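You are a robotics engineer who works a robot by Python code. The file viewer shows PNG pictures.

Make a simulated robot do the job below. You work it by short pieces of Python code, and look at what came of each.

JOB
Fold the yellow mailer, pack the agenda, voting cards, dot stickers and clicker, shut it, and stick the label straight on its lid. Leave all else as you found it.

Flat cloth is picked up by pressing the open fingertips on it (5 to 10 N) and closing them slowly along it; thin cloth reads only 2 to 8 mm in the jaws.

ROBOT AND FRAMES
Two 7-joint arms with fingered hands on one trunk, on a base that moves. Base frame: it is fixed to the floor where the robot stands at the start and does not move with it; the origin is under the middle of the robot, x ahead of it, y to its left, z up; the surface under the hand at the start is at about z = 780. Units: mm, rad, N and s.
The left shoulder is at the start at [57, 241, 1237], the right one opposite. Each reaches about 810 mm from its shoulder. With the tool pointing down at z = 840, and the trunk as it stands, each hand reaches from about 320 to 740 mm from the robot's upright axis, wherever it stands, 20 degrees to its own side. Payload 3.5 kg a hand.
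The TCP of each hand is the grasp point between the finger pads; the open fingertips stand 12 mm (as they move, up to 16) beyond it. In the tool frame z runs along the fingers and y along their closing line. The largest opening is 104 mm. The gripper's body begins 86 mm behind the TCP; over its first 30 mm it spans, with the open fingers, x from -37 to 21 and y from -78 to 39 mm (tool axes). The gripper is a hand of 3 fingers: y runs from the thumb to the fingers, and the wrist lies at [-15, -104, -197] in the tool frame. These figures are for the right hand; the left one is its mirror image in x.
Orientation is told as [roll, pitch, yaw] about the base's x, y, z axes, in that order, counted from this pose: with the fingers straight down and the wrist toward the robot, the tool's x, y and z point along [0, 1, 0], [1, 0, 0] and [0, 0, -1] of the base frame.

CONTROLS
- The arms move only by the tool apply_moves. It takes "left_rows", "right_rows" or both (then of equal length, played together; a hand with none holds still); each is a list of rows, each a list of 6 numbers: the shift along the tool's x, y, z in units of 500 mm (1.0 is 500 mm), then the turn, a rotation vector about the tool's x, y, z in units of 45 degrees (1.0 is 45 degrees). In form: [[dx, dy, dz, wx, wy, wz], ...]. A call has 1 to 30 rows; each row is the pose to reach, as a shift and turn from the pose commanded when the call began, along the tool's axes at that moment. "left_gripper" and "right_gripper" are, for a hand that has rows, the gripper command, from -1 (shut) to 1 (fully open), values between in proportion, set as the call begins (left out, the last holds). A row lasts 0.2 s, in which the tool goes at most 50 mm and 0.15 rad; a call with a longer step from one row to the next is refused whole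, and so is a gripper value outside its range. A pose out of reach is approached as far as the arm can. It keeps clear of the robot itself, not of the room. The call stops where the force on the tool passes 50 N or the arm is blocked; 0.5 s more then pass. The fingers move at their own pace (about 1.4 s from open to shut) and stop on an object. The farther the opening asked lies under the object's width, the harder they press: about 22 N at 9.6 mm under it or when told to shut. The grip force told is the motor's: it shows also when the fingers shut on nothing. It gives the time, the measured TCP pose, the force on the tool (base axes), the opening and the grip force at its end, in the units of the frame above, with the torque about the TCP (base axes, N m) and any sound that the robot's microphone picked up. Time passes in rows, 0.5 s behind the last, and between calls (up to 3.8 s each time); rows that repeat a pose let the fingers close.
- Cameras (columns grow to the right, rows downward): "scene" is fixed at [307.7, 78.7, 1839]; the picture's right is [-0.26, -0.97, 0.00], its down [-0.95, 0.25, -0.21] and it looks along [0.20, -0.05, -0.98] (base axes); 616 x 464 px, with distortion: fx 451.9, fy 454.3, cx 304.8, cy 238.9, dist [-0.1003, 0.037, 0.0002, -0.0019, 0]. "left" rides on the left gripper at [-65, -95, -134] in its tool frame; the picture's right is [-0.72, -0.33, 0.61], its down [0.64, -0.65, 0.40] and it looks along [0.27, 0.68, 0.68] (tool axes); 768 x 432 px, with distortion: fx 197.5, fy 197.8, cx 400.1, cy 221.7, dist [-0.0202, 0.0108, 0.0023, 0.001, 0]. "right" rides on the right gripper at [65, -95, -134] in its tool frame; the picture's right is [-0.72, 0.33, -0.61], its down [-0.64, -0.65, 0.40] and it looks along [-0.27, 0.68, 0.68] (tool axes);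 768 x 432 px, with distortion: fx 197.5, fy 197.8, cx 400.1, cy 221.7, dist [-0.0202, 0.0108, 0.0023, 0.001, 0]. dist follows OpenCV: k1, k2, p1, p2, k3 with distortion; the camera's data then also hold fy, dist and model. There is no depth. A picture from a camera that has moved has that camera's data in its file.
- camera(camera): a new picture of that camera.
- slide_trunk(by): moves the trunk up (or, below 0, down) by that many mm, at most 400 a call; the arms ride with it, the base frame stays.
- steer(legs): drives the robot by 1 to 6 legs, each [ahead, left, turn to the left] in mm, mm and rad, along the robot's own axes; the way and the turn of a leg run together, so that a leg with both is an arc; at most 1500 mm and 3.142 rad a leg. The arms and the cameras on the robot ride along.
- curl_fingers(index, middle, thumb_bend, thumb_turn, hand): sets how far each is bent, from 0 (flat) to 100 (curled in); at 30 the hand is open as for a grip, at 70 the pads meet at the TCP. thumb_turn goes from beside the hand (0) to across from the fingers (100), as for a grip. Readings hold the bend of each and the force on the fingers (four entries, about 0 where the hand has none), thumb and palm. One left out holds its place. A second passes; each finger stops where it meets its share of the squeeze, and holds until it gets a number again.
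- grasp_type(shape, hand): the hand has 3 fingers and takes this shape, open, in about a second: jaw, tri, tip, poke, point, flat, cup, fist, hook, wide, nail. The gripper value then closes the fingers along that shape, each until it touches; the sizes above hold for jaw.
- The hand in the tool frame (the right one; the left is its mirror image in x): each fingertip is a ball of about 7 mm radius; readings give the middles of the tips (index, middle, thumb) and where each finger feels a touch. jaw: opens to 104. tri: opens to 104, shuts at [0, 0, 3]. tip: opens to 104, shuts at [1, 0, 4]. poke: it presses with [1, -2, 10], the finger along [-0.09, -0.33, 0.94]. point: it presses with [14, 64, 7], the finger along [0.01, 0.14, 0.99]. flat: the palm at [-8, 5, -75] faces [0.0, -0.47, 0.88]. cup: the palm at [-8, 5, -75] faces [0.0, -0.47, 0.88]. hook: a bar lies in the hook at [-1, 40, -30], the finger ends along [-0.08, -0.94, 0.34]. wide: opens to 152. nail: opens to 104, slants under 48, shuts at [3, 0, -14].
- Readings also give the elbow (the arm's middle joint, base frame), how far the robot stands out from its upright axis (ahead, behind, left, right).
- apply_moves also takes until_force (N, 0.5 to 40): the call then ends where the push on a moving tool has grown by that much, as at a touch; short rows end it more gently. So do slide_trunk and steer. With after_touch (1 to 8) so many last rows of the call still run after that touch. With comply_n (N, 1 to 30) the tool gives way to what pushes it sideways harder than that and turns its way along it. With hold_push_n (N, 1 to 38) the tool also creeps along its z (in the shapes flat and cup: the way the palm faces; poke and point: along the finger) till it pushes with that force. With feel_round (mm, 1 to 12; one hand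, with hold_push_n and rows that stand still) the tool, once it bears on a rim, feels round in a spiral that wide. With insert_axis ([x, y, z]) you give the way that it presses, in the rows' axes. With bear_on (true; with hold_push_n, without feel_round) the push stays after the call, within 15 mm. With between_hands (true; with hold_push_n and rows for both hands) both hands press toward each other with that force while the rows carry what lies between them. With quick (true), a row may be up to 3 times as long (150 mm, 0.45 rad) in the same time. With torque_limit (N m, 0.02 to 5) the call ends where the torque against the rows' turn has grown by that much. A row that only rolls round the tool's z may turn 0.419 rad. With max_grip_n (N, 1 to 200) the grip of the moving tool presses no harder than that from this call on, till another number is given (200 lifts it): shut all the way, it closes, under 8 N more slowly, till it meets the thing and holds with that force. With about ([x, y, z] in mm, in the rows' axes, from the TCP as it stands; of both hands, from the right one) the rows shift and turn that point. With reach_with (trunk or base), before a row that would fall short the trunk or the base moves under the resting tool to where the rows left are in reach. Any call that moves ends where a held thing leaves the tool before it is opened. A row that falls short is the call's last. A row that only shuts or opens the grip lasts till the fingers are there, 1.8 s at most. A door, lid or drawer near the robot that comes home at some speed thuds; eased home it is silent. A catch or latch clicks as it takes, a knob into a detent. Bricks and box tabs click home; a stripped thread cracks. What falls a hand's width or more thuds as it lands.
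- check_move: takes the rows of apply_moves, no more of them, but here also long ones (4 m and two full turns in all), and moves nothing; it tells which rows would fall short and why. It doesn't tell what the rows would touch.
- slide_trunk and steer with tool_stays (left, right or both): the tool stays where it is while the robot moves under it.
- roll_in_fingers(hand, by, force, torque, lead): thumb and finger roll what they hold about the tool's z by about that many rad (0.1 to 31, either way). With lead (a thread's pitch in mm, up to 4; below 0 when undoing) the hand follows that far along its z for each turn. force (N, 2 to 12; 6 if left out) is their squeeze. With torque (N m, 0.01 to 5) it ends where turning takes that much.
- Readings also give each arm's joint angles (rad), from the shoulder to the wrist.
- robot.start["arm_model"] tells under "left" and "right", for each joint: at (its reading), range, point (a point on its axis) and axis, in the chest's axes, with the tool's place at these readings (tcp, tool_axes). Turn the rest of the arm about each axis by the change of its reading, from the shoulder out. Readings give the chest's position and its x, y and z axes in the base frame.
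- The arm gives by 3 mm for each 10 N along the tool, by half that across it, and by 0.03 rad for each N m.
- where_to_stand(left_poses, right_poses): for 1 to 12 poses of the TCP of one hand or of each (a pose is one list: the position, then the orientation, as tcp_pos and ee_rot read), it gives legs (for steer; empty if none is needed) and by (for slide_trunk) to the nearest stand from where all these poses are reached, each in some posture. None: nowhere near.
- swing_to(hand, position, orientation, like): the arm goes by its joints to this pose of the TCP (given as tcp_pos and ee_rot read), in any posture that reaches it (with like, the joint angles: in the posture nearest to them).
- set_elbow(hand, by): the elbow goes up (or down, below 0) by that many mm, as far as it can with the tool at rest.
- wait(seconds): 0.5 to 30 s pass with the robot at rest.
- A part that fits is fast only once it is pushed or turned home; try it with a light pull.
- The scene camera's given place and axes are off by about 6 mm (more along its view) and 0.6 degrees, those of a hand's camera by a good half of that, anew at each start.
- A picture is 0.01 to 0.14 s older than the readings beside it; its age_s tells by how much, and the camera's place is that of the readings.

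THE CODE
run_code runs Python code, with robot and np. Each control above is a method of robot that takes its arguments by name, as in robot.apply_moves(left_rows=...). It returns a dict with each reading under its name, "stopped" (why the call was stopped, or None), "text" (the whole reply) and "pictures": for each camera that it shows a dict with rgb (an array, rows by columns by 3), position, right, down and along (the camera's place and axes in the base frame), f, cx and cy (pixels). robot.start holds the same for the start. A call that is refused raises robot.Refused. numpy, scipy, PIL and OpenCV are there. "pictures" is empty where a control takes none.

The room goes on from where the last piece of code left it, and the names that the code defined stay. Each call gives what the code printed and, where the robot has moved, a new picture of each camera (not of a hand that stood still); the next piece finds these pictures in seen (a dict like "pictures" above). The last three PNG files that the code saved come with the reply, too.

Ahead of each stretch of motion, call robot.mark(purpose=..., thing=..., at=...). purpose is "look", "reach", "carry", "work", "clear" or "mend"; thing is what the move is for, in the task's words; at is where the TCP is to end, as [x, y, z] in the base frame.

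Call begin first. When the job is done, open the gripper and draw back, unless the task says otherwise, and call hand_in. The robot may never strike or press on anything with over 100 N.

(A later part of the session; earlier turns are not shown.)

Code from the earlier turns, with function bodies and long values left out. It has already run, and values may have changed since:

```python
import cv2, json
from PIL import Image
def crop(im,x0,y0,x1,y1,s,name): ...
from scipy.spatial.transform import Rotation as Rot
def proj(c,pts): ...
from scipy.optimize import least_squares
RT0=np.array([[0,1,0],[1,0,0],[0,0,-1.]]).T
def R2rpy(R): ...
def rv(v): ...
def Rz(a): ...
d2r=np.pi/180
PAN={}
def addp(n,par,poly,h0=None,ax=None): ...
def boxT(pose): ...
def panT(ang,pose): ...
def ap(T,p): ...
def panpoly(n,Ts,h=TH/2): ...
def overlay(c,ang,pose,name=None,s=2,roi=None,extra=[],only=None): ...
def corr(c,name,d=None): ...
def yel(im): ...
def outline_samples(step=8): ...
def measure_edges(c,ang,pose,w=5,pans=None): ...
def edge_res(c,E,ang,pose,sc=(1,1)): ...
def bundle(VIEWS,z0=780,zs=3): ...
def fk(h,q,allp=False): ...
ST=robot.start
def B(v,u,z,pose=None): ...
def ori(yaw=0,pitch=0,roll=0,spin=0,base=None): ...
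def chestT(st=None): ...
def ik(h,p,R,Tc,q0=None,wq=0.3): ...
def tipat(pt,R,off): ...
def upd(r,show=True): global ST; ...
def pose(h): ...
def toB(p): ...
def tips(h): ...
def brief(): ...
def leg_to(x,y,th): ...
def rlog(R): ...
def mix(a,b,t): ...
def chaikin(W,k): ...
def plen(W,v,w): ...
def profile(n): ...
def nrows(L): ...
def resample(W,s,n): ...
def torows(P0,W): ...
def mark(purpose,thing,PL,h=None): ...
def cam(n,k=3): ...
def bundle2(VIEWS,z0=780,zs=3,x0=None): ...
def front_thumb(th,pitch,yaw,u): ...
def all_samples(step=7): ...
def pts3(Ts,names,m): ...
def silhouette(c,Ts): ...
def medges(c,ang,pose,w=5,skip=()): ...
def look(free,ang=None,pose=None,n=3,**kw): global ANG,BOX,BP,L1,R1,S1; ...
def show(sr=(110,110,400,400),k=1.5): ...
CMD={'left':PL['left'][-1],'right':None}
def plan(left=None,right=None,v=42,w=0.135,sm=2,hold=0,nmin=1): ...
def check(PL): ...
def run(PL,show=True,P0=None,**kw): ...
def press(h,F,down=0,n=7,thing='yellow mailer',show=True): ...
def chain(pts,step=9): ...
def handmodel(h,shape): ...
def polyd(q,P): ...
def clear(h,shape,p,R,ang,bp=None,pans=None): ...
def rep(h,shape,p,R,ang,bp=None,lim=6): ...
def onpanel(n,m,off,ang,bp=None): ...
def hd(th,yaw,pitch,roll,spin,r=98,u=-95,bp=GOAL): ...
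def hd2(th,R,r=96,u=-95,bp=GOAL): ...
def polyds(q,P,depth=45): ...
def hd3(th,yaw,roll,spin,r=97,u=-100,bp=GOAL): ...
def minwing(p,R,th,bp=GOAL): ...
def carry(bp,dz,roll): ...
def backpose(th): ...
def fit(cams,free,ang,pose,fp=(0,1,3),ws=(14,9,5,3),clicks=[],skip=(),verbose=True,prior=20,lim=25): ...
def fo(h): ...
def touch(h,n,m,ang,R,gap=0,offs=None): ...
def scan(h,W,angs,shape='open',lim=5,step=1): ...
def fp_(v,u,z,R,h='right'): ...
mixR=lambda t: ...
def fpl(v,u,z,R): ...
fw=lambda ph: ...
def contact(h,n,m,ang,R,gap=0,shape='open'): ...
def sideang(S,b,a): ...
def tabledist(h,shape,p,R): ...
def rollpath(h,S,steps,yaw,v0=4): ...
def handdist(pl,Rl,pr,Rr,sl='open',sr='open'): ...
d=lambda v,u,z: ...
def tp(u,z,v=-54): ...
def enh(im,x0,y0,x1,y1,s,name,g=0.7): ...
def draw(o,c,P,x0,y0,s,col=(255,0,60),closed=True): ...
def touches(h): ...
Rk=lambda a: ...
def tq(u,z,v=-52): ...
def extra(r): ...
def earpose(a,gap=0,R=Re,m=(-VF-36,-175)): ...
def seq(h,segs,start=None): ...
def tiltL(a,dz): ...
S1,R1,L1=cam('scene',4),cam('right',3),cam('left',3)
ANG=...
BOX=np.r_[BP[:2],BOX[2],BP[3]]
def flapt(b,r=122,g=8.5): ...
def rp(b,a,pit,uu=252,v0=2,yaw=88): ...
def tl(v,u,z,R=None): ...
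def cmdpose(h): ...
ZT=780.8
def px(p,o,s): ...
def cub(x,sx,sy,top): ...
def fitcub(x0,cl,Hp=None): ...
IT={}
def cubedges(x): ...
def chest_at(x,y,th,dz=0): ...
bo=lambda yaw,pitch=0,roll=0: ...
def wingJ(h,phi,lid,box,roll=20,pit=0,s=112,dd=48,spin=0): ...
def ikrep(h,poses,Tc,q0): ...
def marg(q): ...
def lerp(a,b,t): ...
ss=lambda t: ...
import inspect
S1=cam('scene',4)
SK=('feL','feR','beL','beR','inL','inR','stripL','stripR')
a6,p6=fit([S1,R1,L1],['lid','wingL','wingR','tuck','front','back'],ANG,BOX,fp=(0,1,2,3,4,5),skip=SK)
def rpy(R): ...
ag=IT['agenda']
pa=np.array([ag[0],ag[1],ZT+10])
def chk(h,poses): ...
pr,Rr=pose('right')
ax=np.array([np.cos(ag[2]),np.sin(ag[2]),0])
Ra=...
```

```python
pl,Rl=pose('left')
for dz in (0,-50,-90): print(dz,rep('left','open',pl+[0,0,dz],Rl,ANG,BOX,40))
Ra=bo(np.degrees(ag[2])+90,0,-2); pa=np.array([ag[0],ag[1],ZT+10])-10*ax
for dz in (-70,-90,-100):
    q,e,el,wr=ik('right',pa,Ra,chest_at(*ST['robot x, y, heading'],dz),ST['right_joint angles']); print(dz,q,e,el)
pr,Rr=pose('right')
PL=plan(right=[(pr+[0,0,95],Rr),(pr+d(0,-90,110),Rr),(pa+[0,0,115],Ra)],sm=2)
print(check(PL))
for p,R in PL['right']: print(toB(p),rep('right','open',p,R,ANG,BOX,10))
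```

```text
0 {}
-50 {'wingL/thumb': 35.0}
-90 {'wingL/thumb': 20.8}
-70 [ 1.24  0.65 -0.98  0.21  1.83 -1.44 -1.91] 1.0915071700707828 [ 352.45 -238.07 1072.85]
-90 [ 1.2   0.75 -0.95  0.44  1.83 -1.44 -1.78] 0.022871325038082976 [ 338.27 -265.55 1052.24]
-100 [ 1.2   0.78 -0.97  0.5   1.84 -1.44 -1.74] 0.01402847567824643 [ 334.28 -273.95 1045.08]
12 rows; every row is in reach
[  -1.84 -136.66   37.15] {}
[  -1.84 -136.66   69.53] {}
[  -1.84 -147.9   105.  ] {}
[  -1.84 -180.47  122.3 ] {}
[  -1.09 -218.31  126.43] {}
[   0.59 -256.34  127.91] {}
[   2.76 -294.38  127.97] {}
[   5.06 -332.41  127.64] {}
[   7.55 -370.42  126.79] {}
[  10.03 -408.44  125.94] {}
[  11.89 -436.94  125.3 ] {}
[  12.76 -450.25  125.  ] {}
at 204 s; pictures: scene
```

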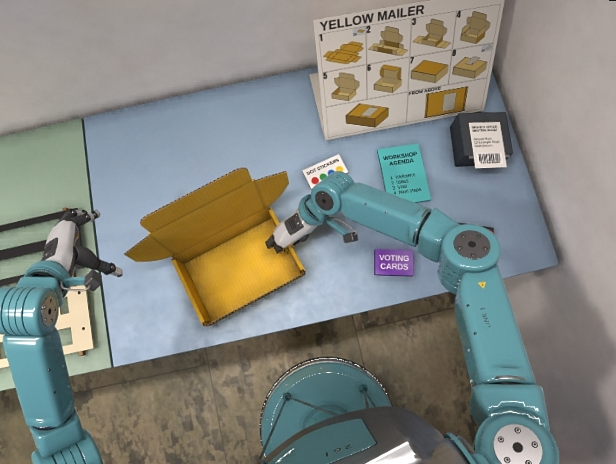

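```python
robot.mark(purpose='clear',thing='yellow mailer',at=[round(float(x),1) for x in pr])
r=upd(robot.grasp_type(shape='wide',hand='right')); print(ST['right_fingertips'],ST['right_bend'])
CMD['right']=None
pr,Rr=pose('right')
PL=plan(right=[(pr+[0,0,95],Rr),(pr+d(0,-90,110),Rr),(pa+[0,0,115],Ra)],sm=2)
mark('reach','agenda',PL)
r=run(PL,right_gripper=0.72); print(ST['right_fingertips'],ST['right_bend'],ST['chest position'])
```

```text
t 204.7 stopped: None {}
  l box [108.  182.8 263.5] rot [-0.35 -0.02  0.23] F [0.3, 0.5, 0.0] T [-0.01, 0.03, 0.0] open 98.0 grip 0.1 ff [0.0, 0.0, 0.1, 0.0, 0.0, 0.0] q [ 0.98  0.45 -0.45  1.59  0.71 -1.46  0.65]
  r box [  -3.  -137.3   17. ] rot [0.01 0.04 1.71] F [0.6, -0.2, 0.2] T [0.01, -0.01, 0.03] open 144.9 grip 0.1 ff [0.1, 0.0, 0.0, 0.0, 0.0, 0.0] q [ 1.16  0.52 -1.48  1.1   1.84 -0.92 -1.2 ]
[[5.8, 78.9, -11.8], [-11.3, 79.2, -10.3], [-1.2, -79.1, -10.3]] [17.0, 19.0, 0.0, 100.0]
t 208.4 stopped: None {}
  l box [108.  182.8 263.3] rot [-0.35 -0.01  0.23] F [-0.4, 0.8, 0.0] T [-0.01, 0.0, -0.02] open 98.0 grip 0.2 ff [0.0, 0.0, 0.1, 0.1, 0.1, 0.0] q [ 0.98  0.45 -0.45  1.58  0.71 -1.46  0.64]
  r box [  13.6 -450.8  129.4] rot [-0.03  0.    1.47] F [0.7, -1.1, 0.0] T [-0.01, 0.02, 0.0] open 131.3 grip 0.1 ff [0.1, 0.1, 0.1, 0.1, 0.0, 0.0] q [ 1.31  0.83 -1.27  0.55  2.08 -1.4  -1.72]
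[[6.6, 72.1, -5.9], [-10.6, 72.5, -4.4], [-0.1, -72.5, -6.8]] [23.0, 23.0, 0.0, 100.0] [23.6, 110.5, 1237.6]
at 208 s; pictures: scene, right
```

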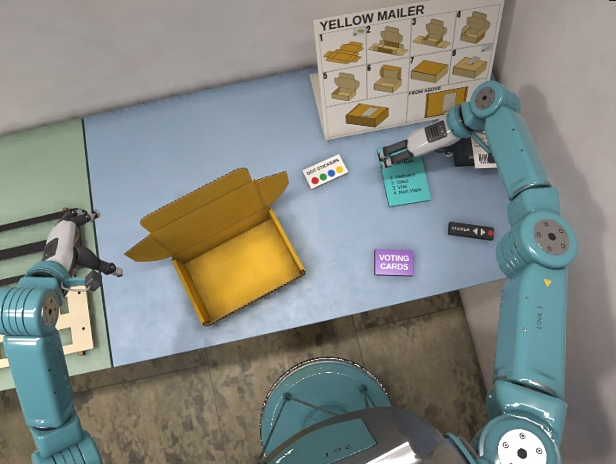

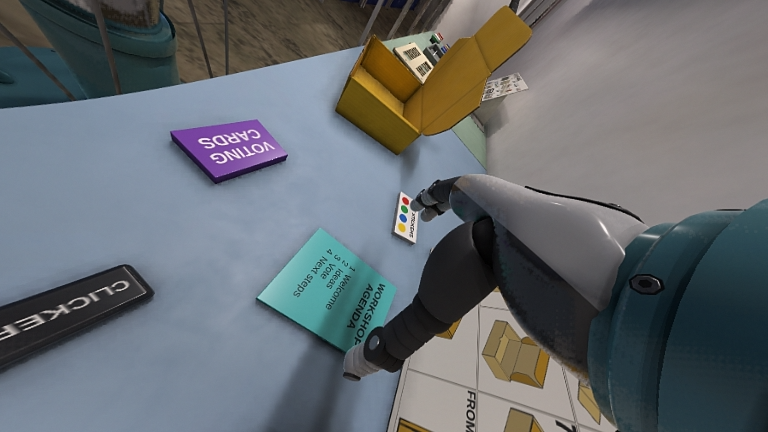

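```python
Ra1=cam('right',4); Sa1=cam('scene',4)
def drawcub(c,xs,name,s=3,roi=None):
    im=c['rgb']; x0,y0,x1,y1=roi or (0,0,im.shape[1],im.shape[0])
    o=np.ascontiguousarray(cv2.resize(im[y0:y1,x0:x1],None,fx=s,fy=s,interpolation=cv2.INTER_CUBIC))
    for x in xs:
        C=[(1,1),(1,-1),(-1,-1),(-1,1)]
        ed=[(cub(x,*C[i],t),cub(x,*C[(i+1)%4],t)) for i in range(4) for t in (0,1)]+[(cub(x,*C[i],0),cub(x,*C[i],1)) for i in range(4)]
        for a,b in ed:
            uv=(proj(c,np.linspace(a,b,8))-[x0,y0]+0.5)*s-0.5
            for a_,b_ in zip(uv[:-1],uv[1:]):
                if np.all(np.isfinite([a_,b_])) and np.abs([a_,b_]).max()<5000: cv2.line(o,tuple((a_*16).astype(int)),tuple((b_*16).astype(int)),(255,0,60),1,cv2.LINE_AA,4)
    Image.fromarray(o).save(name)
drawcub(Ra1,[IT[k] for k in ('agenda','cards','stickers','clicker')],'a.png',3,(0,100,460,400))
```

```text
at 208 s; pictures: a.png
```

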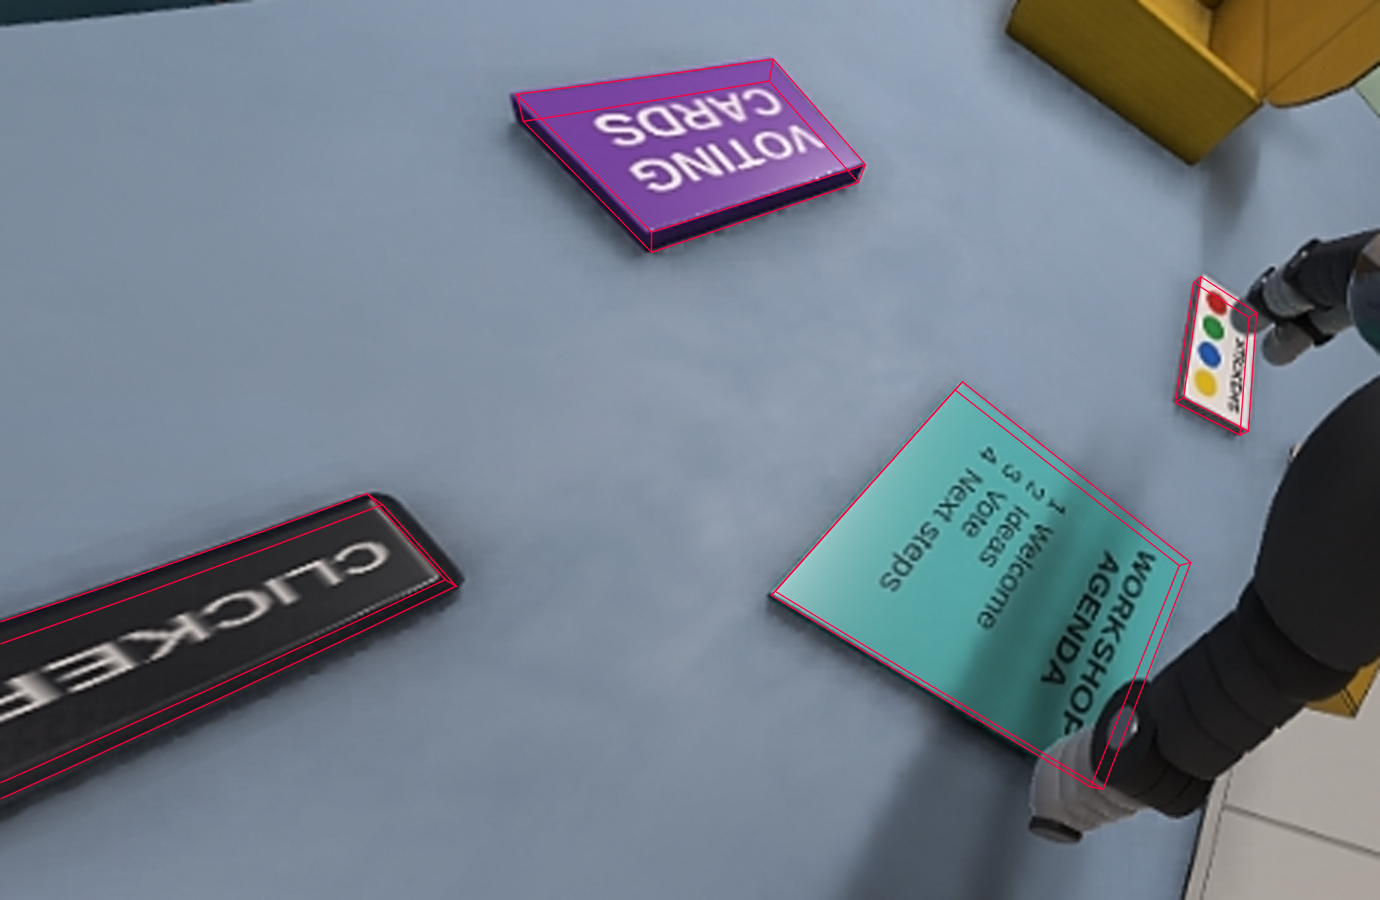

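```python
robot.mark(purpose='reach',thing='agenda',at=[round(float(x),1) for x in pose('right')[0]-[0,0,95]])
r=upd(robot.slide_trunk(by=-95)); CMD['left']=CMD['right']=None
print(ST['chest position'],ST['chest axes'],pose('right')[0],pose('left')[0])
Ra2=cam('right',4); Sa2=cam('scene',4)
drawcub(Ra2,[IT[k] for k in ('agenda','cards','stickers','clicker')],'a.png',4,(200,170,460,400))
```

```text
t 210.2 stopped: None {}
  l box [107.4 181.  171.3] rot [-0.35 -0.01  0.23] F [0.7, -0.1, 0.5] T [0.0, 0.0, -0.04] open 98.0 grip 0.0 ff [0.0, 0.0, 0.0, 0.1, 0.1, 0.1] q [ 0.97  0.41 -0.35  1.73  0.65 -1.57  0.64]
  r box [  14.2 -451.6   33.5] rot [-0.03  0.    1.47] F [0.3, -0.6, -0.4] T [-0.03, -0.02, -0.01] open 131.3 grip 0.1 ff [0.0, 0.0, 0.0, 0.0, 0.1, 0.0] q [ 1.02  0.85 -0.47  0.86  1.55 -1.56 -1.55]
[50.6, 117.0, 1144.7] [[0.9655, 0.1858, -0.1824], [-0.189, 0.982, 0.0], [0.1791, 0.0345, 0.9832]] [ 603.9 -239.8  814.3] [555.5 397.8 952.1]
at 210 s; pictures: scene, right, left, a.png
```

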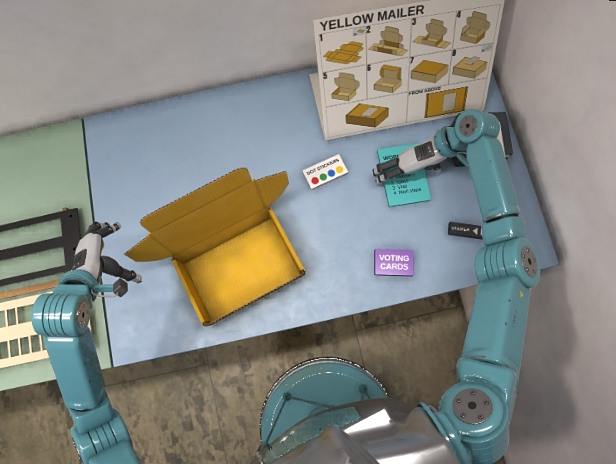

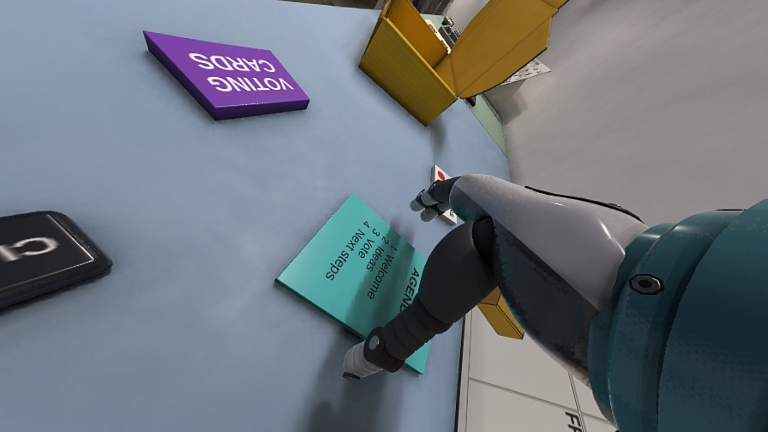

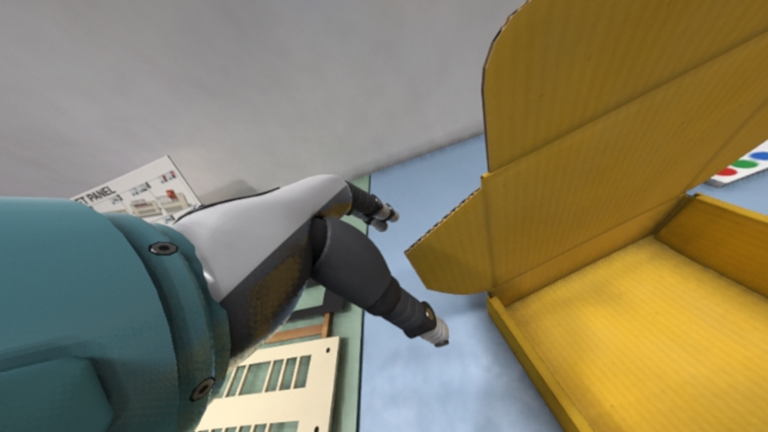

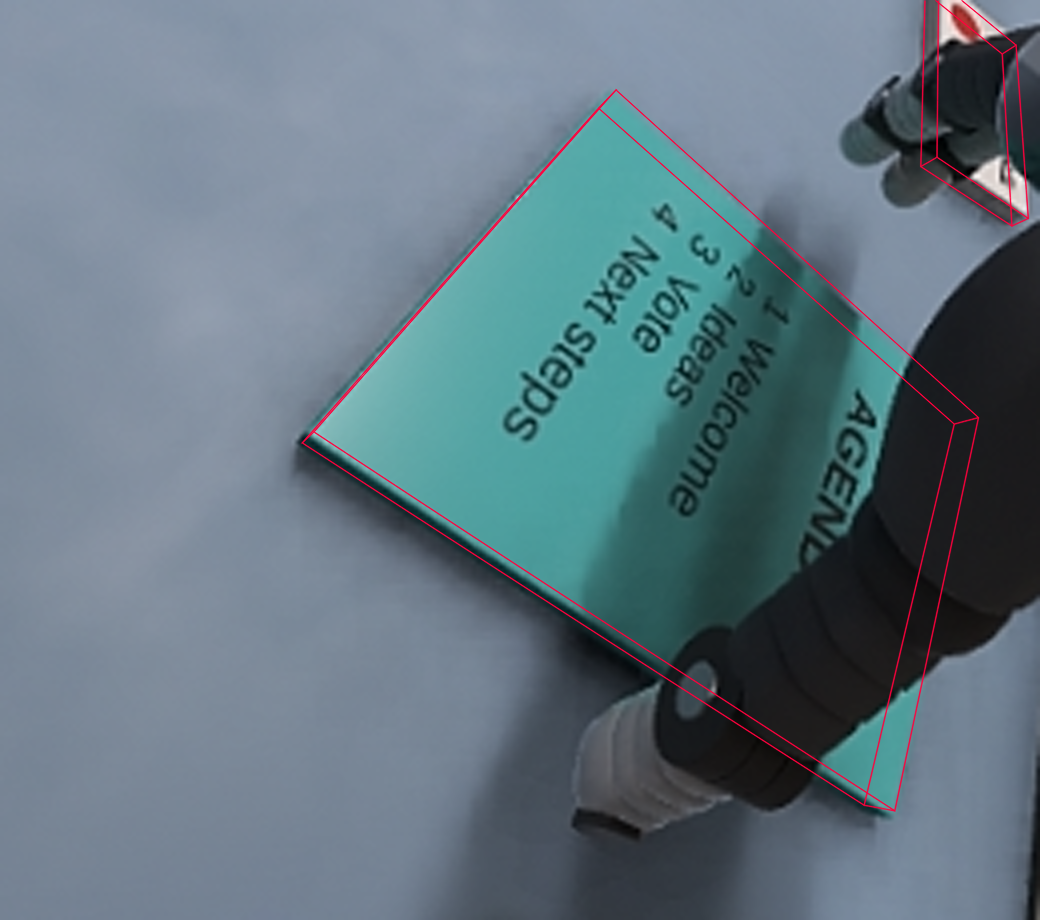

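```python
from scipy.ndimage import map_coordinates
def hmask(c,P,h='right',shape='open',mg=6):
    # True where the point is hidden by a hand (coarse)
    return np.zeros(len(P),bool)
def cub_edges(c,x,z0=0):
    C=[(1,1),(1,-1),(-1,-1),(-1,1)]; out=[]
    cp=Rz(-x[2])@(c['position']-np.array([x[0],x[1],ZT+z0]))
    vis=[cp[0]>x[3]/2,cp[1]<-x[4]/2,cp[0]<-x[3]/2,cp[1]>x[4]/2]
    for i in range(4):
        a,b=np.array(C[i],float),np.array(C[(i+1)%4],float)
        for t in np.linspace(0.1,0.9,17):
            m=a+(b-a)*t; out.append((m[0],m[1],1,*(b-a)/2))
            if vis[i]: out.append((m[0],m[1],0,*(b-a)/2))
    return np.array(out)
def cpts(x,E,z0=0): return np.array([x[0],x[1],ZT+z0])+np.c_[E[:,0]*x[3]/2,E[:,1]*x[4]/2,E[:,2]*x[5]]@Rz(x[2]).T
def fitc(cams,x,z0=0,ws=(3,2,1.5),free=(0,1,2,3,4,5),bad=None):
    x=np.array(x,float); x0=x.copy(); free=list(free)
    for w in ws:
        M=[]
        for k,c in enumerate(cams):
            E=cub_edges(c,x,z0); P=cpts(x,E,z0); uv=proj(c,P); t=proj(c,P+np.c_[E[:,3:5],np.zeros(len(E))]@Rz(x[2]).T)-uv
            t/=np.linalg.norm(t,axis=1)[:,None]; n=np.c_[-t[:,1],t[:,0]]; s=np.arange(-w-0.5,w+0.51,0.25)
            im=c['rgb'].astype(float); H,Wd=im.shape[:2]; keep=[]
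            for i in range(len(E)):
                if not(np.all(np.isfinite(uv[i])) and 4<uv[i,0]<Wd-4 and 4<uv[i,1]<H-4): continue
                if bad and bad(k,uv[i]): continue
                pr=np.mean([[map_coordinates(im[...,ch],(uv[i]+s[:,None]*n[i]+o*t[i]).T[::-1],order=1) for ch in range(3)] for o in(-1,0,1)],0)
                g=np.linalg.norm(pr[:,4:]-pr[:,:-4],axis=0); j=g.argmax()
                if g[j]<12 or j in(0,len(g)-1): continue
                keep.append(np.r_[E[i],uv[i]+s[j+2]*n[i],n[i]])
            M.append(np.array(keep))
        def f(y):
            xx=x.copy(); xx[free]=y; r=[(y-x0[free])/np.array([10,10,.2,10,10,5])[free]]
            for c,m in zip(cams,M):
                if len(m):
                    P=cpts(xx,m,z0); wt=np.clip(np.linalg.norm(P-c['position'],axis=1)/c['f'],0.7,1.2)
                    r.append(np.einsum('ij,ij->i',proj(c,P)-m[:,5:7],m[:,7:9])*wt)
            return np.concatenate(r)
        s_=least_squares(f,x[free],loss='cauchy',f_scale=0.6); x[free]=s_.x
    print([len(m) for m in M],'med',np.median(np.abs(s_.fun)).round(2),x.round(3)); return x
np.set_printoptions(precision=3)
for cams in ([Ra1],[Ra2],[Ra1,Ra2],[Ra1,Ra2,S1]): xa=fitc(cams,IT['agenda'])
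crop(Ra2['rgb'],265,250,365,350,10,'b.png')
```

```text
[89] med 0.05 [ 615.327 -237.904   -0.11   150.827  107.521    0.397]
[76] med 0.05 [ 617.217 -236.112   -0.108  154.245  109.183    0.293]
[92, 68] med 0.22 [ 613.438 -239.599   -0.107  147.623  104.586    6.686]
[92, 74, 77] med 0.22 [ 612.594 -240.47    -0.107  146.127  103.572    8.628]
at 210 s; pictures: b.png
```

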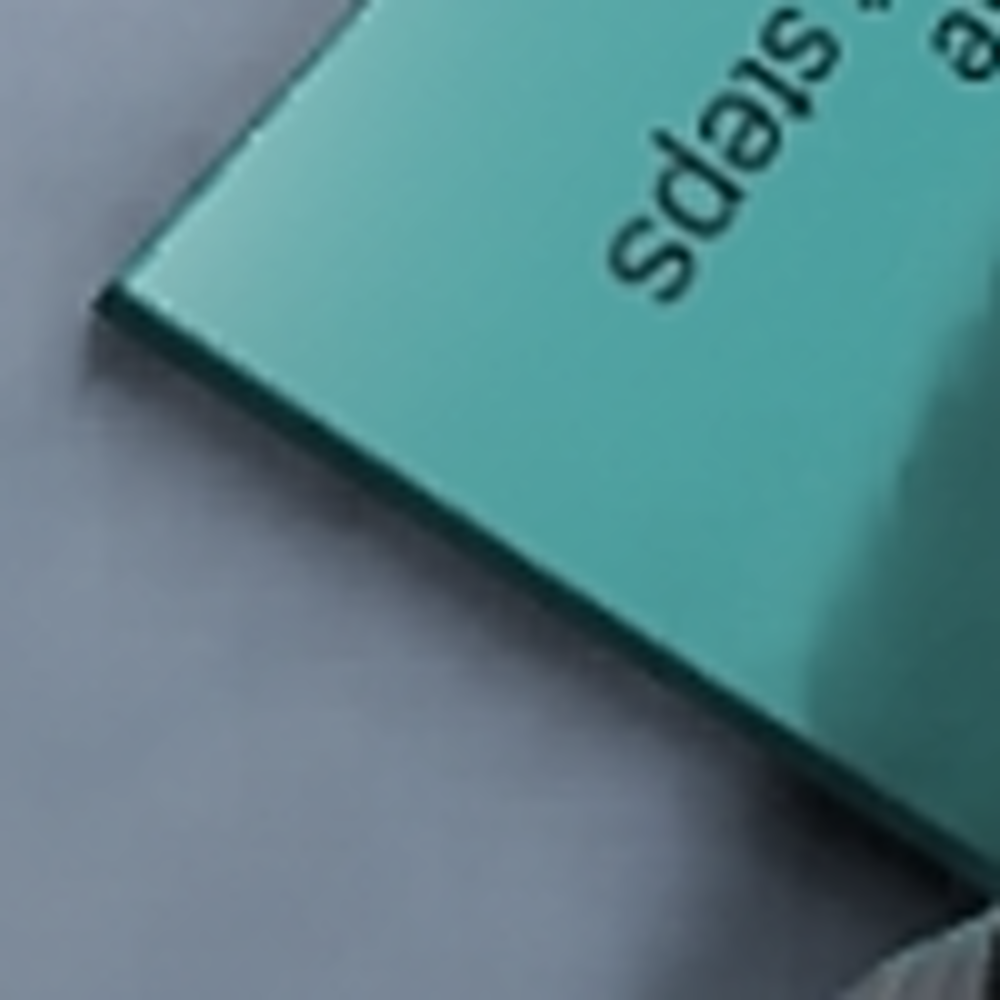

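```python
IT['agenda']=np.array([612.9,-240.1,-0.107,147,104.3,9.0]); ag=IT['agenda']
ax=np.array([np.cos(ag[2]),np.sin(ag[2]),0])
Ra=bo(np.degrees(ag[2])+90,0.6,-1.5); pa=np.array([ag[0],ag[1],ZT+9.8])-3*ax
p0,R0=pose('right')
W=[lerp((p0,R0),(pa,Ra),t) for t in (0.45,0.85,1,1)] if False else None
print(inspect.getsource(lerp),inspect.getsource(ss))
PL=plan(right=[(pa,Ra)],v=12,hold=1)
print(check(PL))
mark('reach','agenda',PL)
r=run(PL,right_gripper=0.52); print(ST['right_fingertips'],ST['right_bend'],tips('right')-[0,0,ZT],pose('right')[0]-pa)
```

```text
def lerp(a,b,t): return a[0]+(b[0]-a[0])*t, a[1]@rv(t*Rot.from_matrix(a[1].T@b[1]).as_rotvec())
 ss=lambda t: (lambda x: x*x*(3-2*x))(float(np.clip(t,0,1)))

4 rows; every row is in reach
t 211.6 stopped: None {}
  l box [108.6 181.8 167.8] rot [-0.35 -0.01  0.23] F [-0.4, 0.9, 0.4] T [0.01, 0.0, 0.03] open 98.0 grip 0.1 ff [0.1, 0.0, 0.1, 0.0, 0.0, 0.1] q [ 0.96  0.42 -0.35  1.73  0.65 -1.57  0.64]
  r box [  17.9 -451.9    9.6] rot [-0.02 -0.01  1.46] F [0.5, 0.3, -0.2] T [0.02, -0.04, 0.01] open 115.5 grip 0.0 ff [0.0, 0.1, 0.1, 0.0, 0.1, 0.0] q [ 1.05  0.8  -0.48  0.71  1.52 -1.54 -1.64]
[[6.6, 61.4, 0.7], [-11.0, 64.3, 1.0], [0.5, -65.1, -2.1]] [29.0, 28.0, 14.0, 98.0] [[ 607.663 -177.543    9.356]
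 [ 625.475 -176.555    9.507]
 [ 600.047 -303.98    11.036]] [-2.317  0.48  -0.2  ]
at 212 s; pictures: scene, right
```

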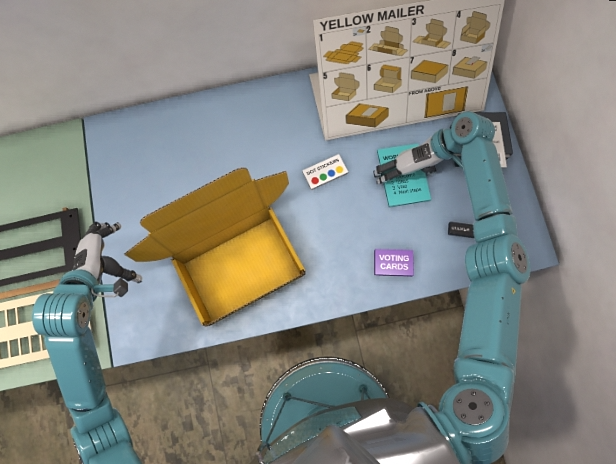

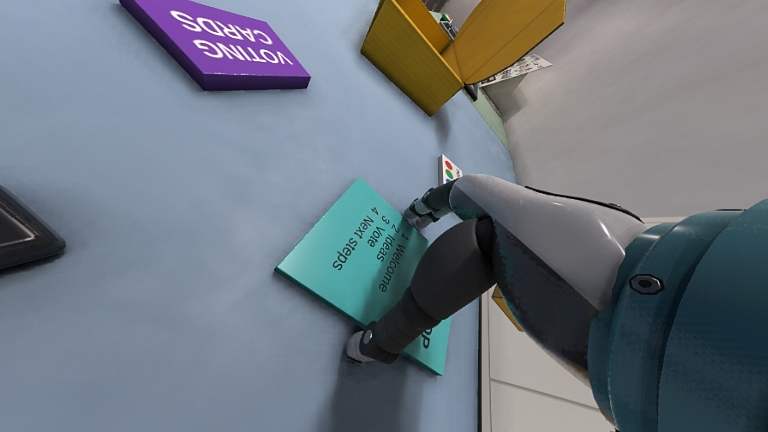

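```python
p0,R0=cmdpose('right')
PL={'right':[(p0-[0,0,1.6],R0)]*4}
mark('reach','agenda',PL)
r=run(PL,right_gripper=-1,max_grip_n=16); print(ST['right_fingertips'],ST['right_bend'],tips('right')-[0,0,ZT],ST.get('right_touch'))
```

```text
t 212.9 stopped: None {}
  l box [108.5 182.  167.7] rot [-0.35 -0.01  0.23] F [0.9, 0.2, 0.5] T [0.0, 0.02, -0.01] open 98.0 grip 0.0 ff [0.1, 0.0, 0.0, 0.0, 0.0, 0.0] q [ 0.96  0.42 -0.35  1.73  0.65 -1.56  0.64]
  r box [  19.7 -452.7   10. ] rot [-0.02 -0.01  1.46] F [-1.3, 0.7, 3.8] T [0.02, -0.01, -0.01] open 98.7 grip 15.9 ff [9.4, 6.7, 0.0, 0.2, 14.8, 0.0] q [ 1.05  0.79 -0.48  0.7   1.52 -1.54 -1.64]
[[6.2, 57.8, 3.9], [-10.6, 58.4, 4.2], [0.0, -57.6, 2.2]] [32.0, 31.0, 34.0, 97.0] [[ 609.712 -181.435    6.646]
 [ 626.48  -182.664    6.757]
 [ 603.301 -296.835    7.11 ]] [[6.1, 53.2, 2.5], [-9.3, 55.5, 5.7], [0.2, -51.9, 1.5]]
at 213 s; pictures: scene, right
```

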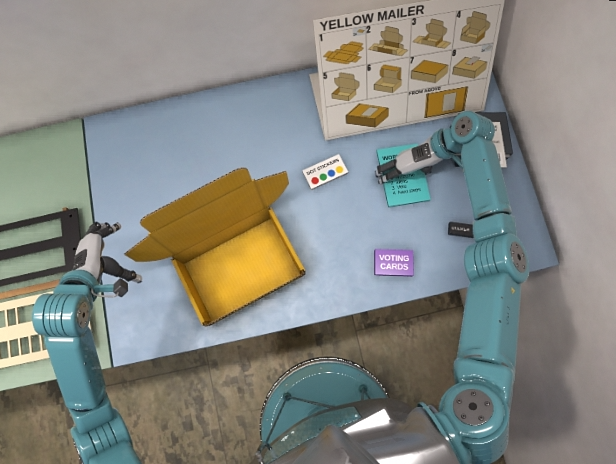

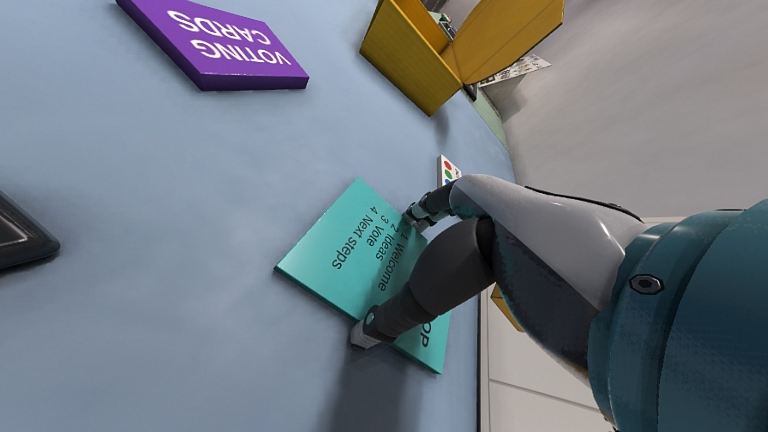

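```python
Ra3=cam('right',3)
xa=fitc([Ra3,Ra2,Ra1],IT['agenda'],free=(0,1,2,3,4))
xa=fitc([Ra3],xa,free=(0,1,2))
def T4(p,R): T=np.eye(4); T[:3,:3]=R; T[:3,3]=p; return T
def held(x): return np.linalg.inv(T4(*pose('right')))@T4([x[0],x[1],ZT],Rz(x[2]))
HA=held(xa); print(HA)
robot.mark(purpose='carry',thing='agenda',at=[round(float(x),1) for x in pose('right')[0]+[0,0,95]])
r=upd(robot.slide_trunk(by=95)); CMD['left']=CMD['right']=None
print(r['text'].split('\n')[0:1],ST['chest position'],pose('right')[0],pose('left')[0])
```

```text
[50, 75, 92] med 0.21 [ 612.662 -240.507   -0.106  146.386  103.303    9.   ]
[46] med 0.19 [ 612.73  -240.154   -0.102  146.386  103.303    9.   ]
[[-1.     0.007 -0.024 -3.03 ]
 [ 0.006  1.     0.012 -0.32 ]
 [ 0.024  0.012 -1.    10.072]
 [ 0.     0.     0.     1.   ]]
t 214.4 stopped: None {}
  l box [108.6 182.7 240.5] rot [-0.34 -0.01  0.23] F [0.0, -0.9, 0.0] T [0.01, 0.05, -0.03] open 98.0 grip 0.0 ff [0.0, 0.1, 0.1, 0.0, 0.0, 0.0] q [ 0.95  0.39 -0.37  1.61  0.64 -1.51  0.6 ]
  r box [  18.9 -453.5   79.7] rot [-0.03 -0.    1.46] F [0.6, -0.5, 0.0] T [-0.02, 0.01, 0.0] open 101.7 grip 15.5 ff [9.9, 6.2, 0.0, 0.0, 15.7, 0.1] q [ 1.22  0.64 -0.44  0.26  1.32 -1.54 -1.86]
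['t: 214.4'] [28.9, 111.3, 1216.5] [ 608.9 -240.6  860.5] [ 556.3  399.7 1021.3]
at 214 s; pictures: scene, right, left
```

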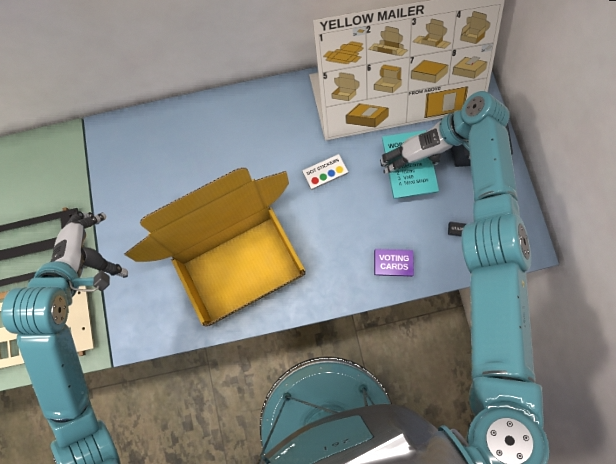

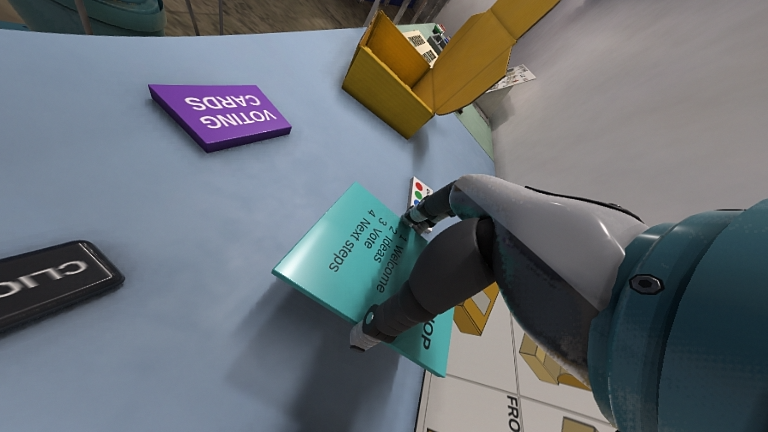

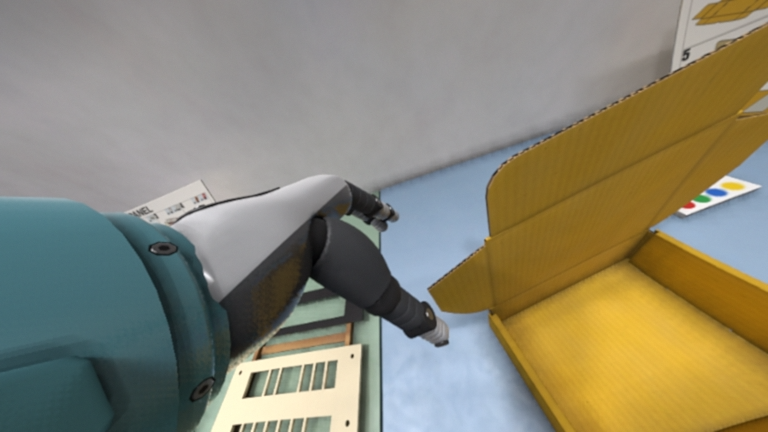

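```python
def placepose(H,v,u,z,yaw=0):
    T=T4(B(v,u,z),Rz(BOX[3]+yaw*d2r))@np.linalg.inv(H); return T[:3,3],T[:3,:3]
def itemclear(H,x,p,R,ang=None):
    T=T4(p,R)@H; g=np.array([[a*x[3]/2,b*x[4]/2,c*x[5]] for a in np.linspace(-1,1,9) for b in np.linspace(-1,1,9) for c in (0,1) if max(abs(a),abs(b))==1]); P=ap(T,g)
    Ts=panT(ang or ANG,BOX); o={n:polyd(PAN[n]['poly'],ap(np.linalg.inv(Ts[n]),P)).min() for n in PAN if n!='floor'}
    k=min(o,key=o.get); return k,round(float(o[k]),1)
look(['lid','wingL','wingR','tuck'],skip=SK)
pe,Re=placepose(HA,-3,0,2.6,-90)
p0,R0=cmdpose('right')
Rm=lerp((p0,R0),(pe,Re),0.45)[1]; Rn=lerp((p0,R0),(pe,Re),0.9)[1]
W=seq('right',[([(B(-8,-330,112),Rm),(B(-14,-170,118),Rn),(pe+[0,0,108],Re),(pe+[0,0,22],Re)],38,0.125,2),([(pe,Re)],9,0.1,0)])
PL={'right':W}
print(check(PL))
for p,R in W: print(toB(p).round(0),rep('right','open',p,R,ANG,BOX,12),itemclear(HA,IT['agenda'],p,R))
```

```text
n [196, 200, 117] med 0.52 pose [490.265 196.405 780.8     0.222   0.      0.   ] {'lid': (-1.1, 0.2), 'wingL': (3.8, 0.5), 'wingR': (0.3, 0.4), 'tuck': (2.9, 0.6)}
21 rows; every row is in reach
[  17. -440.   83.] {} ('wingR', 227.2)
[  12. -418.   89.] {} ('wingR', 204.3)
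[   6. -391.   96.] {} ('wingR', 177.7)
[   0. -363.  102.] {} ('wingR', 151.8)
[  -4. -334.  108.] {} ('sideR', 124.4)
[  -8. -303.  112.] {} ('sideR', 94.5)
[ -10. -270.  114.] {} ('sideR', 65.4)
[ -12. -235.  116.] {} ('sideR', 39.1)
[ -12. -198.  117.] {} ('stripR', 29.2)
[ -12. -160.  118.] {} ('stripR', 30.3)
[ -11. -123.  119.] {} ('stripR', 31.2)
[ -9. -86. 119.] {} ('stripR', 31.9)
[ -6. -48. 118.] {} ('sideR', 30.2)
[ -4. -13. 107.] {} ('stripR', 31.8)
[-3.  3. 76.] {} ('front', 27.7)
[-3.  3. 48.] {} ('front', 25.7)
[-3.  3. 35.] {'front/thumb': 11.2} ('front', 24.8)
[-3.  3. 30.] {'front/thumb': 10.9} ('front', 24.5)
[-3.  3. 23.] {'floor/index': 11.6, 'floor/middle': 11.0, 'floor/thumb': 10.9, 'front/thumb': 10.4} ('front', 24.0)
[-3.  3. 16.] {'floor/index': 4.4, 'floor/middle': 3.8, 'floor/thumb': 3.6, 'front/thumb': 9.9, 'table/index': 6.4, 'table/middle': 5.8, 'table/thumb': 5.6} ('front', 23.5)
[-3.  3. 13.] {'floor/index': 1.2, 'floor/middle': 0.6, 'floor/thumb': 0.4, 'front/thumb': 9.7, 'table/index': 3.2, 'table/middle': 2.6, 'table/thumb': 2.4} ('front', 23.3)
at 214 s; pictures: scene
```

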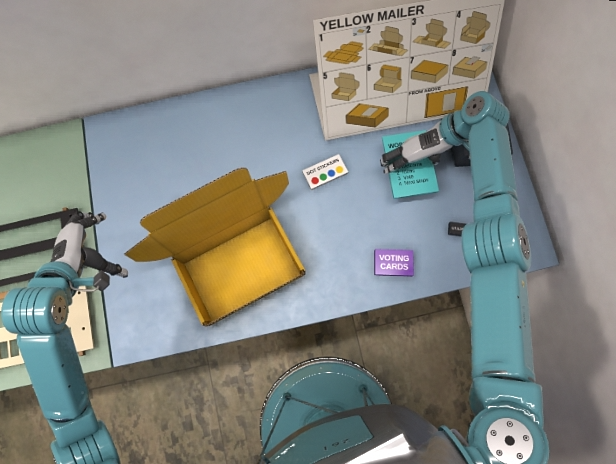

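```python
pe,Re=placepose(HA,-1.5,0,2.4,-90)
W=seq('right',[([(B(-8,-330,110),Rm),(B(-12,-170,114),Rn),(pe+[0,0,104],Re),(pe+[0,0,20],Re)],38,0.125,2),([(pe,Re)],10,0.1,0)])
PL={'right':W}
print(min(handdist(*pose('left'),p,R)[0] for p,R in W))
mark('carry','agenda',PL)
r=run(PL); print(toB(pe),[toB(t) for t in tips('right')])
```

```text
162.3
t 218.7 stopped: None {}
  l box [109.  183.2 241.5] rot [-0.34 -0.02  0.23] F [0.0, 0.4, -1.0] T [0.01, -0.05, -0.01] open 98.0 grip 0.0 ff [0.1, 0.0, 0.0, 0.0, 0.0, 0.1] q [ 0.96  0.39 -0.37  1.61  0.65 -1.52  0.6 ]
  r box [-1.8  4.8 15.4] rot [-0.02 -0.01  0.21] F [1.0, -0.5, 0.4] T [0.04, 0.07, 0.0] open 100.9 grip 16.6 ff [8.6, 6.8, 0.1, 0.0, 15.0, 0.1] q [ 0.68  0.06 -0.98  1.48 -0.04 -1.37  0.96]
[-1.279  3.27  12.4  ] [array([54.137, 11.102, 11.992]), array([55.399, -7.011, 12.033]), array([-59.729,   4.699,  12.572])]
at 219 s; pictures: scene, right
```

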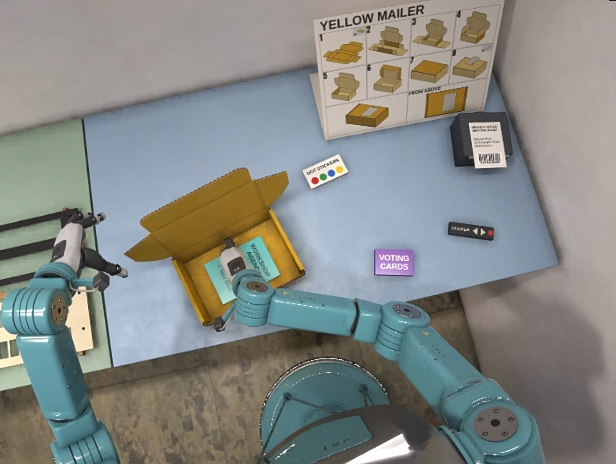

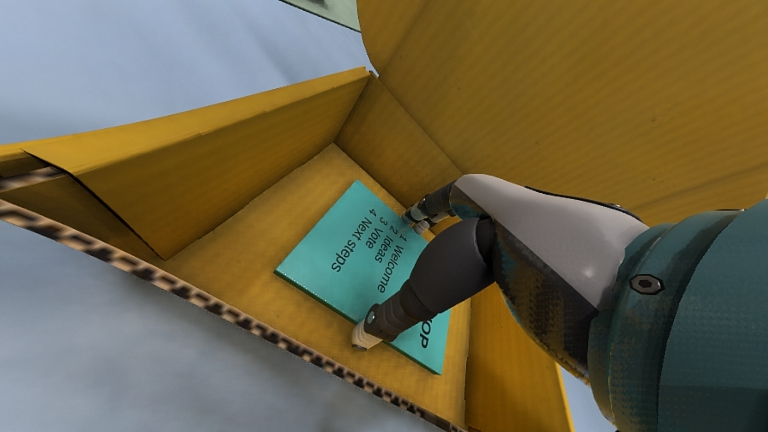

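```python
xc=fitc([Ra1,Ra2,S1],IT['cards']); IT['cards']=xc
p0,R0=cmdpose('right')
Rc=bo(np.degrees(xc[2]),0.5,0); pc=np.array([xc[0],xc[1],ZT+16])
W=[(p0-[0,0,2.6],R0)]*2
W+=seq('right',[([(p0+[0,0,100],R0),(B(-25,-150,112),lerp((p0,R0),(pc,Rc),0.4)[1]),(pc+[10,60,85],Rc),(pc+[0,0,35],Rc)],40,0.13,2)],W[-1])
PL={'right':W}; print(check(PL))
for p,R in W: print(toB(p).round(0),rep('right','open',p,R,ANG,BOX,14))
```

```text
[102, 102, 101] med 0.29 [ 413.165 -150.621   -0.294   59.051   89.139   13.275]
16 rows; every row is in reach
[-2.  5. 13.] {'floor/index': 1.3, 'floor/middle': 0.6, 'floor/thumb': 0.7, 'front/thumb': 10.7, 'back/middle': 13.4, 'table/index': 3.3, 'table/middle': 2.6, 'table/thumb': 2.7}
[-2.  5. 13.] {'floor/index': 1.3, 'floor/middle': 0.6, 'floor/thumb': 0.7, 'front/thumb': 10.7, 'back/middle': 13.4, 'table/index': 3.3, 'table/middle': 2.6, 'table/thumb': 2.7}
[-2.  5. 30.] {'front/thumb': 11.9}
[-2.  5. 61.] {}
[-3. -5. 96.] {}
[ -8. -39. 111.] {}
[-14. -75. 114.] {}
[ -22. -111.  113.] {}
[ -35. -146.  111.] {}
[ -54. -178.  109.] {}
[ -77. -207.  107.] {}
[-101. -235.  102.] {}
[-123. -264.   94.] {}
[-140. -292.   77.] {}
[-148. -312.   59.] {}
[-151. -322.   51.] {}
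at 219 s; pictures: scene
```

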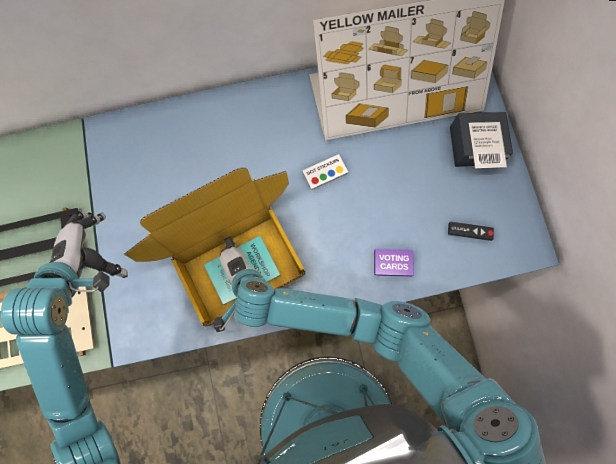

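```python
mark('reach','voting cards',PL)
r=run(PL,right_gripper=0.46); print(pose('right')[0]-W[-1][0])
Rc1=cam('right',3)
xc=fitc([Rc1,Ra1,Ra2],IT['cards']); xc2=fitc([Rc1],xc,free=(0,1,2))
drawcub(Rc1,[xc2],'a.png',4,(250,170,480,400))
```

```text
t 222.3 stopped: None {}
  l box [109.  183.3 241.4] rot [-0.34 -0.02  0.23] F [0.8, -0.3, -0.8] T [0.02, 0.02, -0.01] open 98.0 grip 0.1 ff [0.0, 0.0, 0.0, 0.1, 0.0, 0.1] q [ 0.96  0.39 -0.37  1.61  0.65 -1.51  0.6 ]
  r box [-151.8 -322.2   50.5] rot [-0.   -0.01 -0.29] F [0.0, -0.6, 0.3] T [0.0, 0.01, 0.0] open 112.7 grip 0.1 ff [0.0, 0.0, 0.1, 0.0, 0.0, 0.1] q [-0.05  0.92 -0.35  2.32  0.12 -1.46  1.26]
[-0.165 -0.679 -0.5  ]
[85, 102, 102] med 0.29 [ 412.814 -150.544   -0.295   59.611   88.996   13.044]
[83] med 0.26 [ 412.664 -150.748   -0.295   59.611   88.996   13.044]
at 222 s; pictures: scene, right, a.png
```

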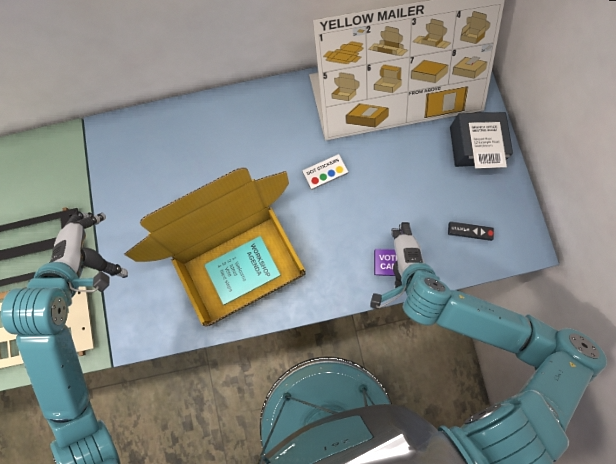

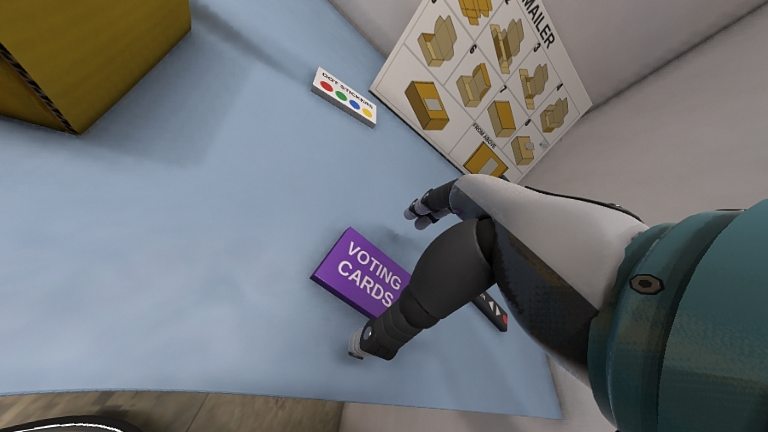

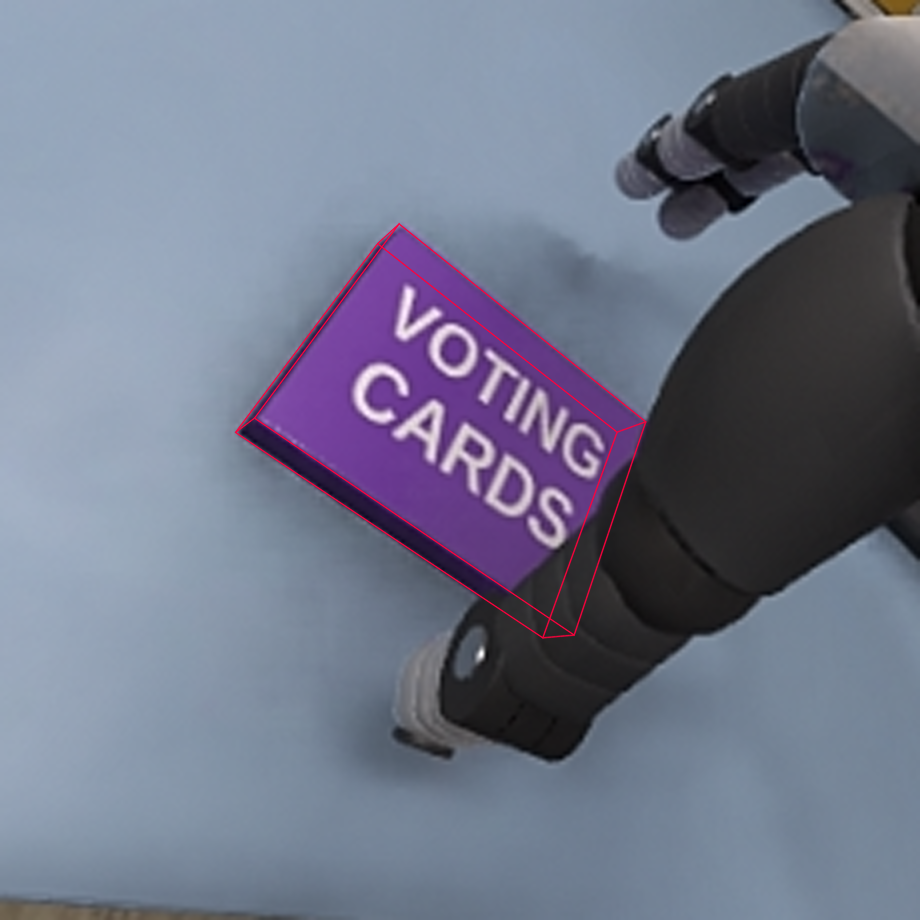

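```python
IT['cards']=xc2; xc=xc2
Rc=bo(np.degrees(xc[2]),0.5,0); pc=np.array([xc[0],xc[1],ZT+16.0])+Rc@[2,0,0]*0
PL=plan(right=[(pc,Rc)],v=14)
mark('reach','voting cards',PL)
r=run(PL,right_gripper=-0.02); print(ST['right_fingertips'],(tips('right')-[0,0,ZT])[:,2])
if abs(pose('right')[0]-pc).max()<3 and not r['stopped']:
    p0,R0=cmdpose('right'); PL={'right':[(np.r_[p0[:2],ZT+15.3],R0)]*3}
    r=run(PL,right_gripper=-1,max_grip_n=14); print(ST['right_fingertips'],(tips('right')-[0,0,ZT])[:,2],ST.get('right_touch'))
```

```text
t 223.6 stopped: None {}
  l box [109.  183.3 241.5] rot [-0.34 -0.02  0.23] F [0.5, 0.4, -0.6] T [0.02, 0.01, 0.02] open 98.0 grip 0.0 ff [0.0, 0.0, 0.0, 0.0, 0.1, 0.0] q [ 0.96  0.39 -0.37  1.61  0.65 -1.52  0.6 ]
  r box [-151.  -321.3   17.3] rot [ 0.  -0.  -0.3] F [0.8, -0.5, 0.3] T [-0.01, -0.01, -0.01] open 77.4 grip 1.1 ff [0.1, 0.0, 0.0, 0.0, 0.0, 0.0] q [-0.08  0.87 -0.39  2.23  0.06 -1.37  1.26]
[[5.9, 42.6, 4.4], [-10.5, 44.6, 3.5], [0.5, -44.1, 4.2]] [13.094 13.936 12.926]
t 224.8 stopped: None {}
  l box [109.  183.3 241.5] rot [-0.34 -0.02  0.23] F [0.4, 0.3, 0.2] T [0.02, -0.03, -0.02] open 98.0 grip 0.1 ff [0.0, 0.0, 0.0, 0.1, 0.1, 0.0] q [ 0.96  0.39 -0.37  1.61  0.65 -1.52  0.6 ]
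  r box [-151.4 -320.3   14.1] rot [ 0.  -0.  -0.3] F [-0.4, -0.3, -0.7] T [0.01, 0.02, -0.02] open 55.7 grip 14.4 ff [3.0, 1.5, 0.1, 0.0, 4.6, 0.1] q [-0.08  0.87 -0.39  2.22  0.05 -1.37  1.27]
[[5.8, 33.9, 4.4], [-10.6, 33.5, 4.1], [0.0, -37.9, 3.2]] [ 9.859 10.092 10.748] [[6.3, 27.9, 3.9], [-11.1, 27.5, 3.3], [0.2, -32.8, 2.9]]
at 225 s; pictures: scene, right
```

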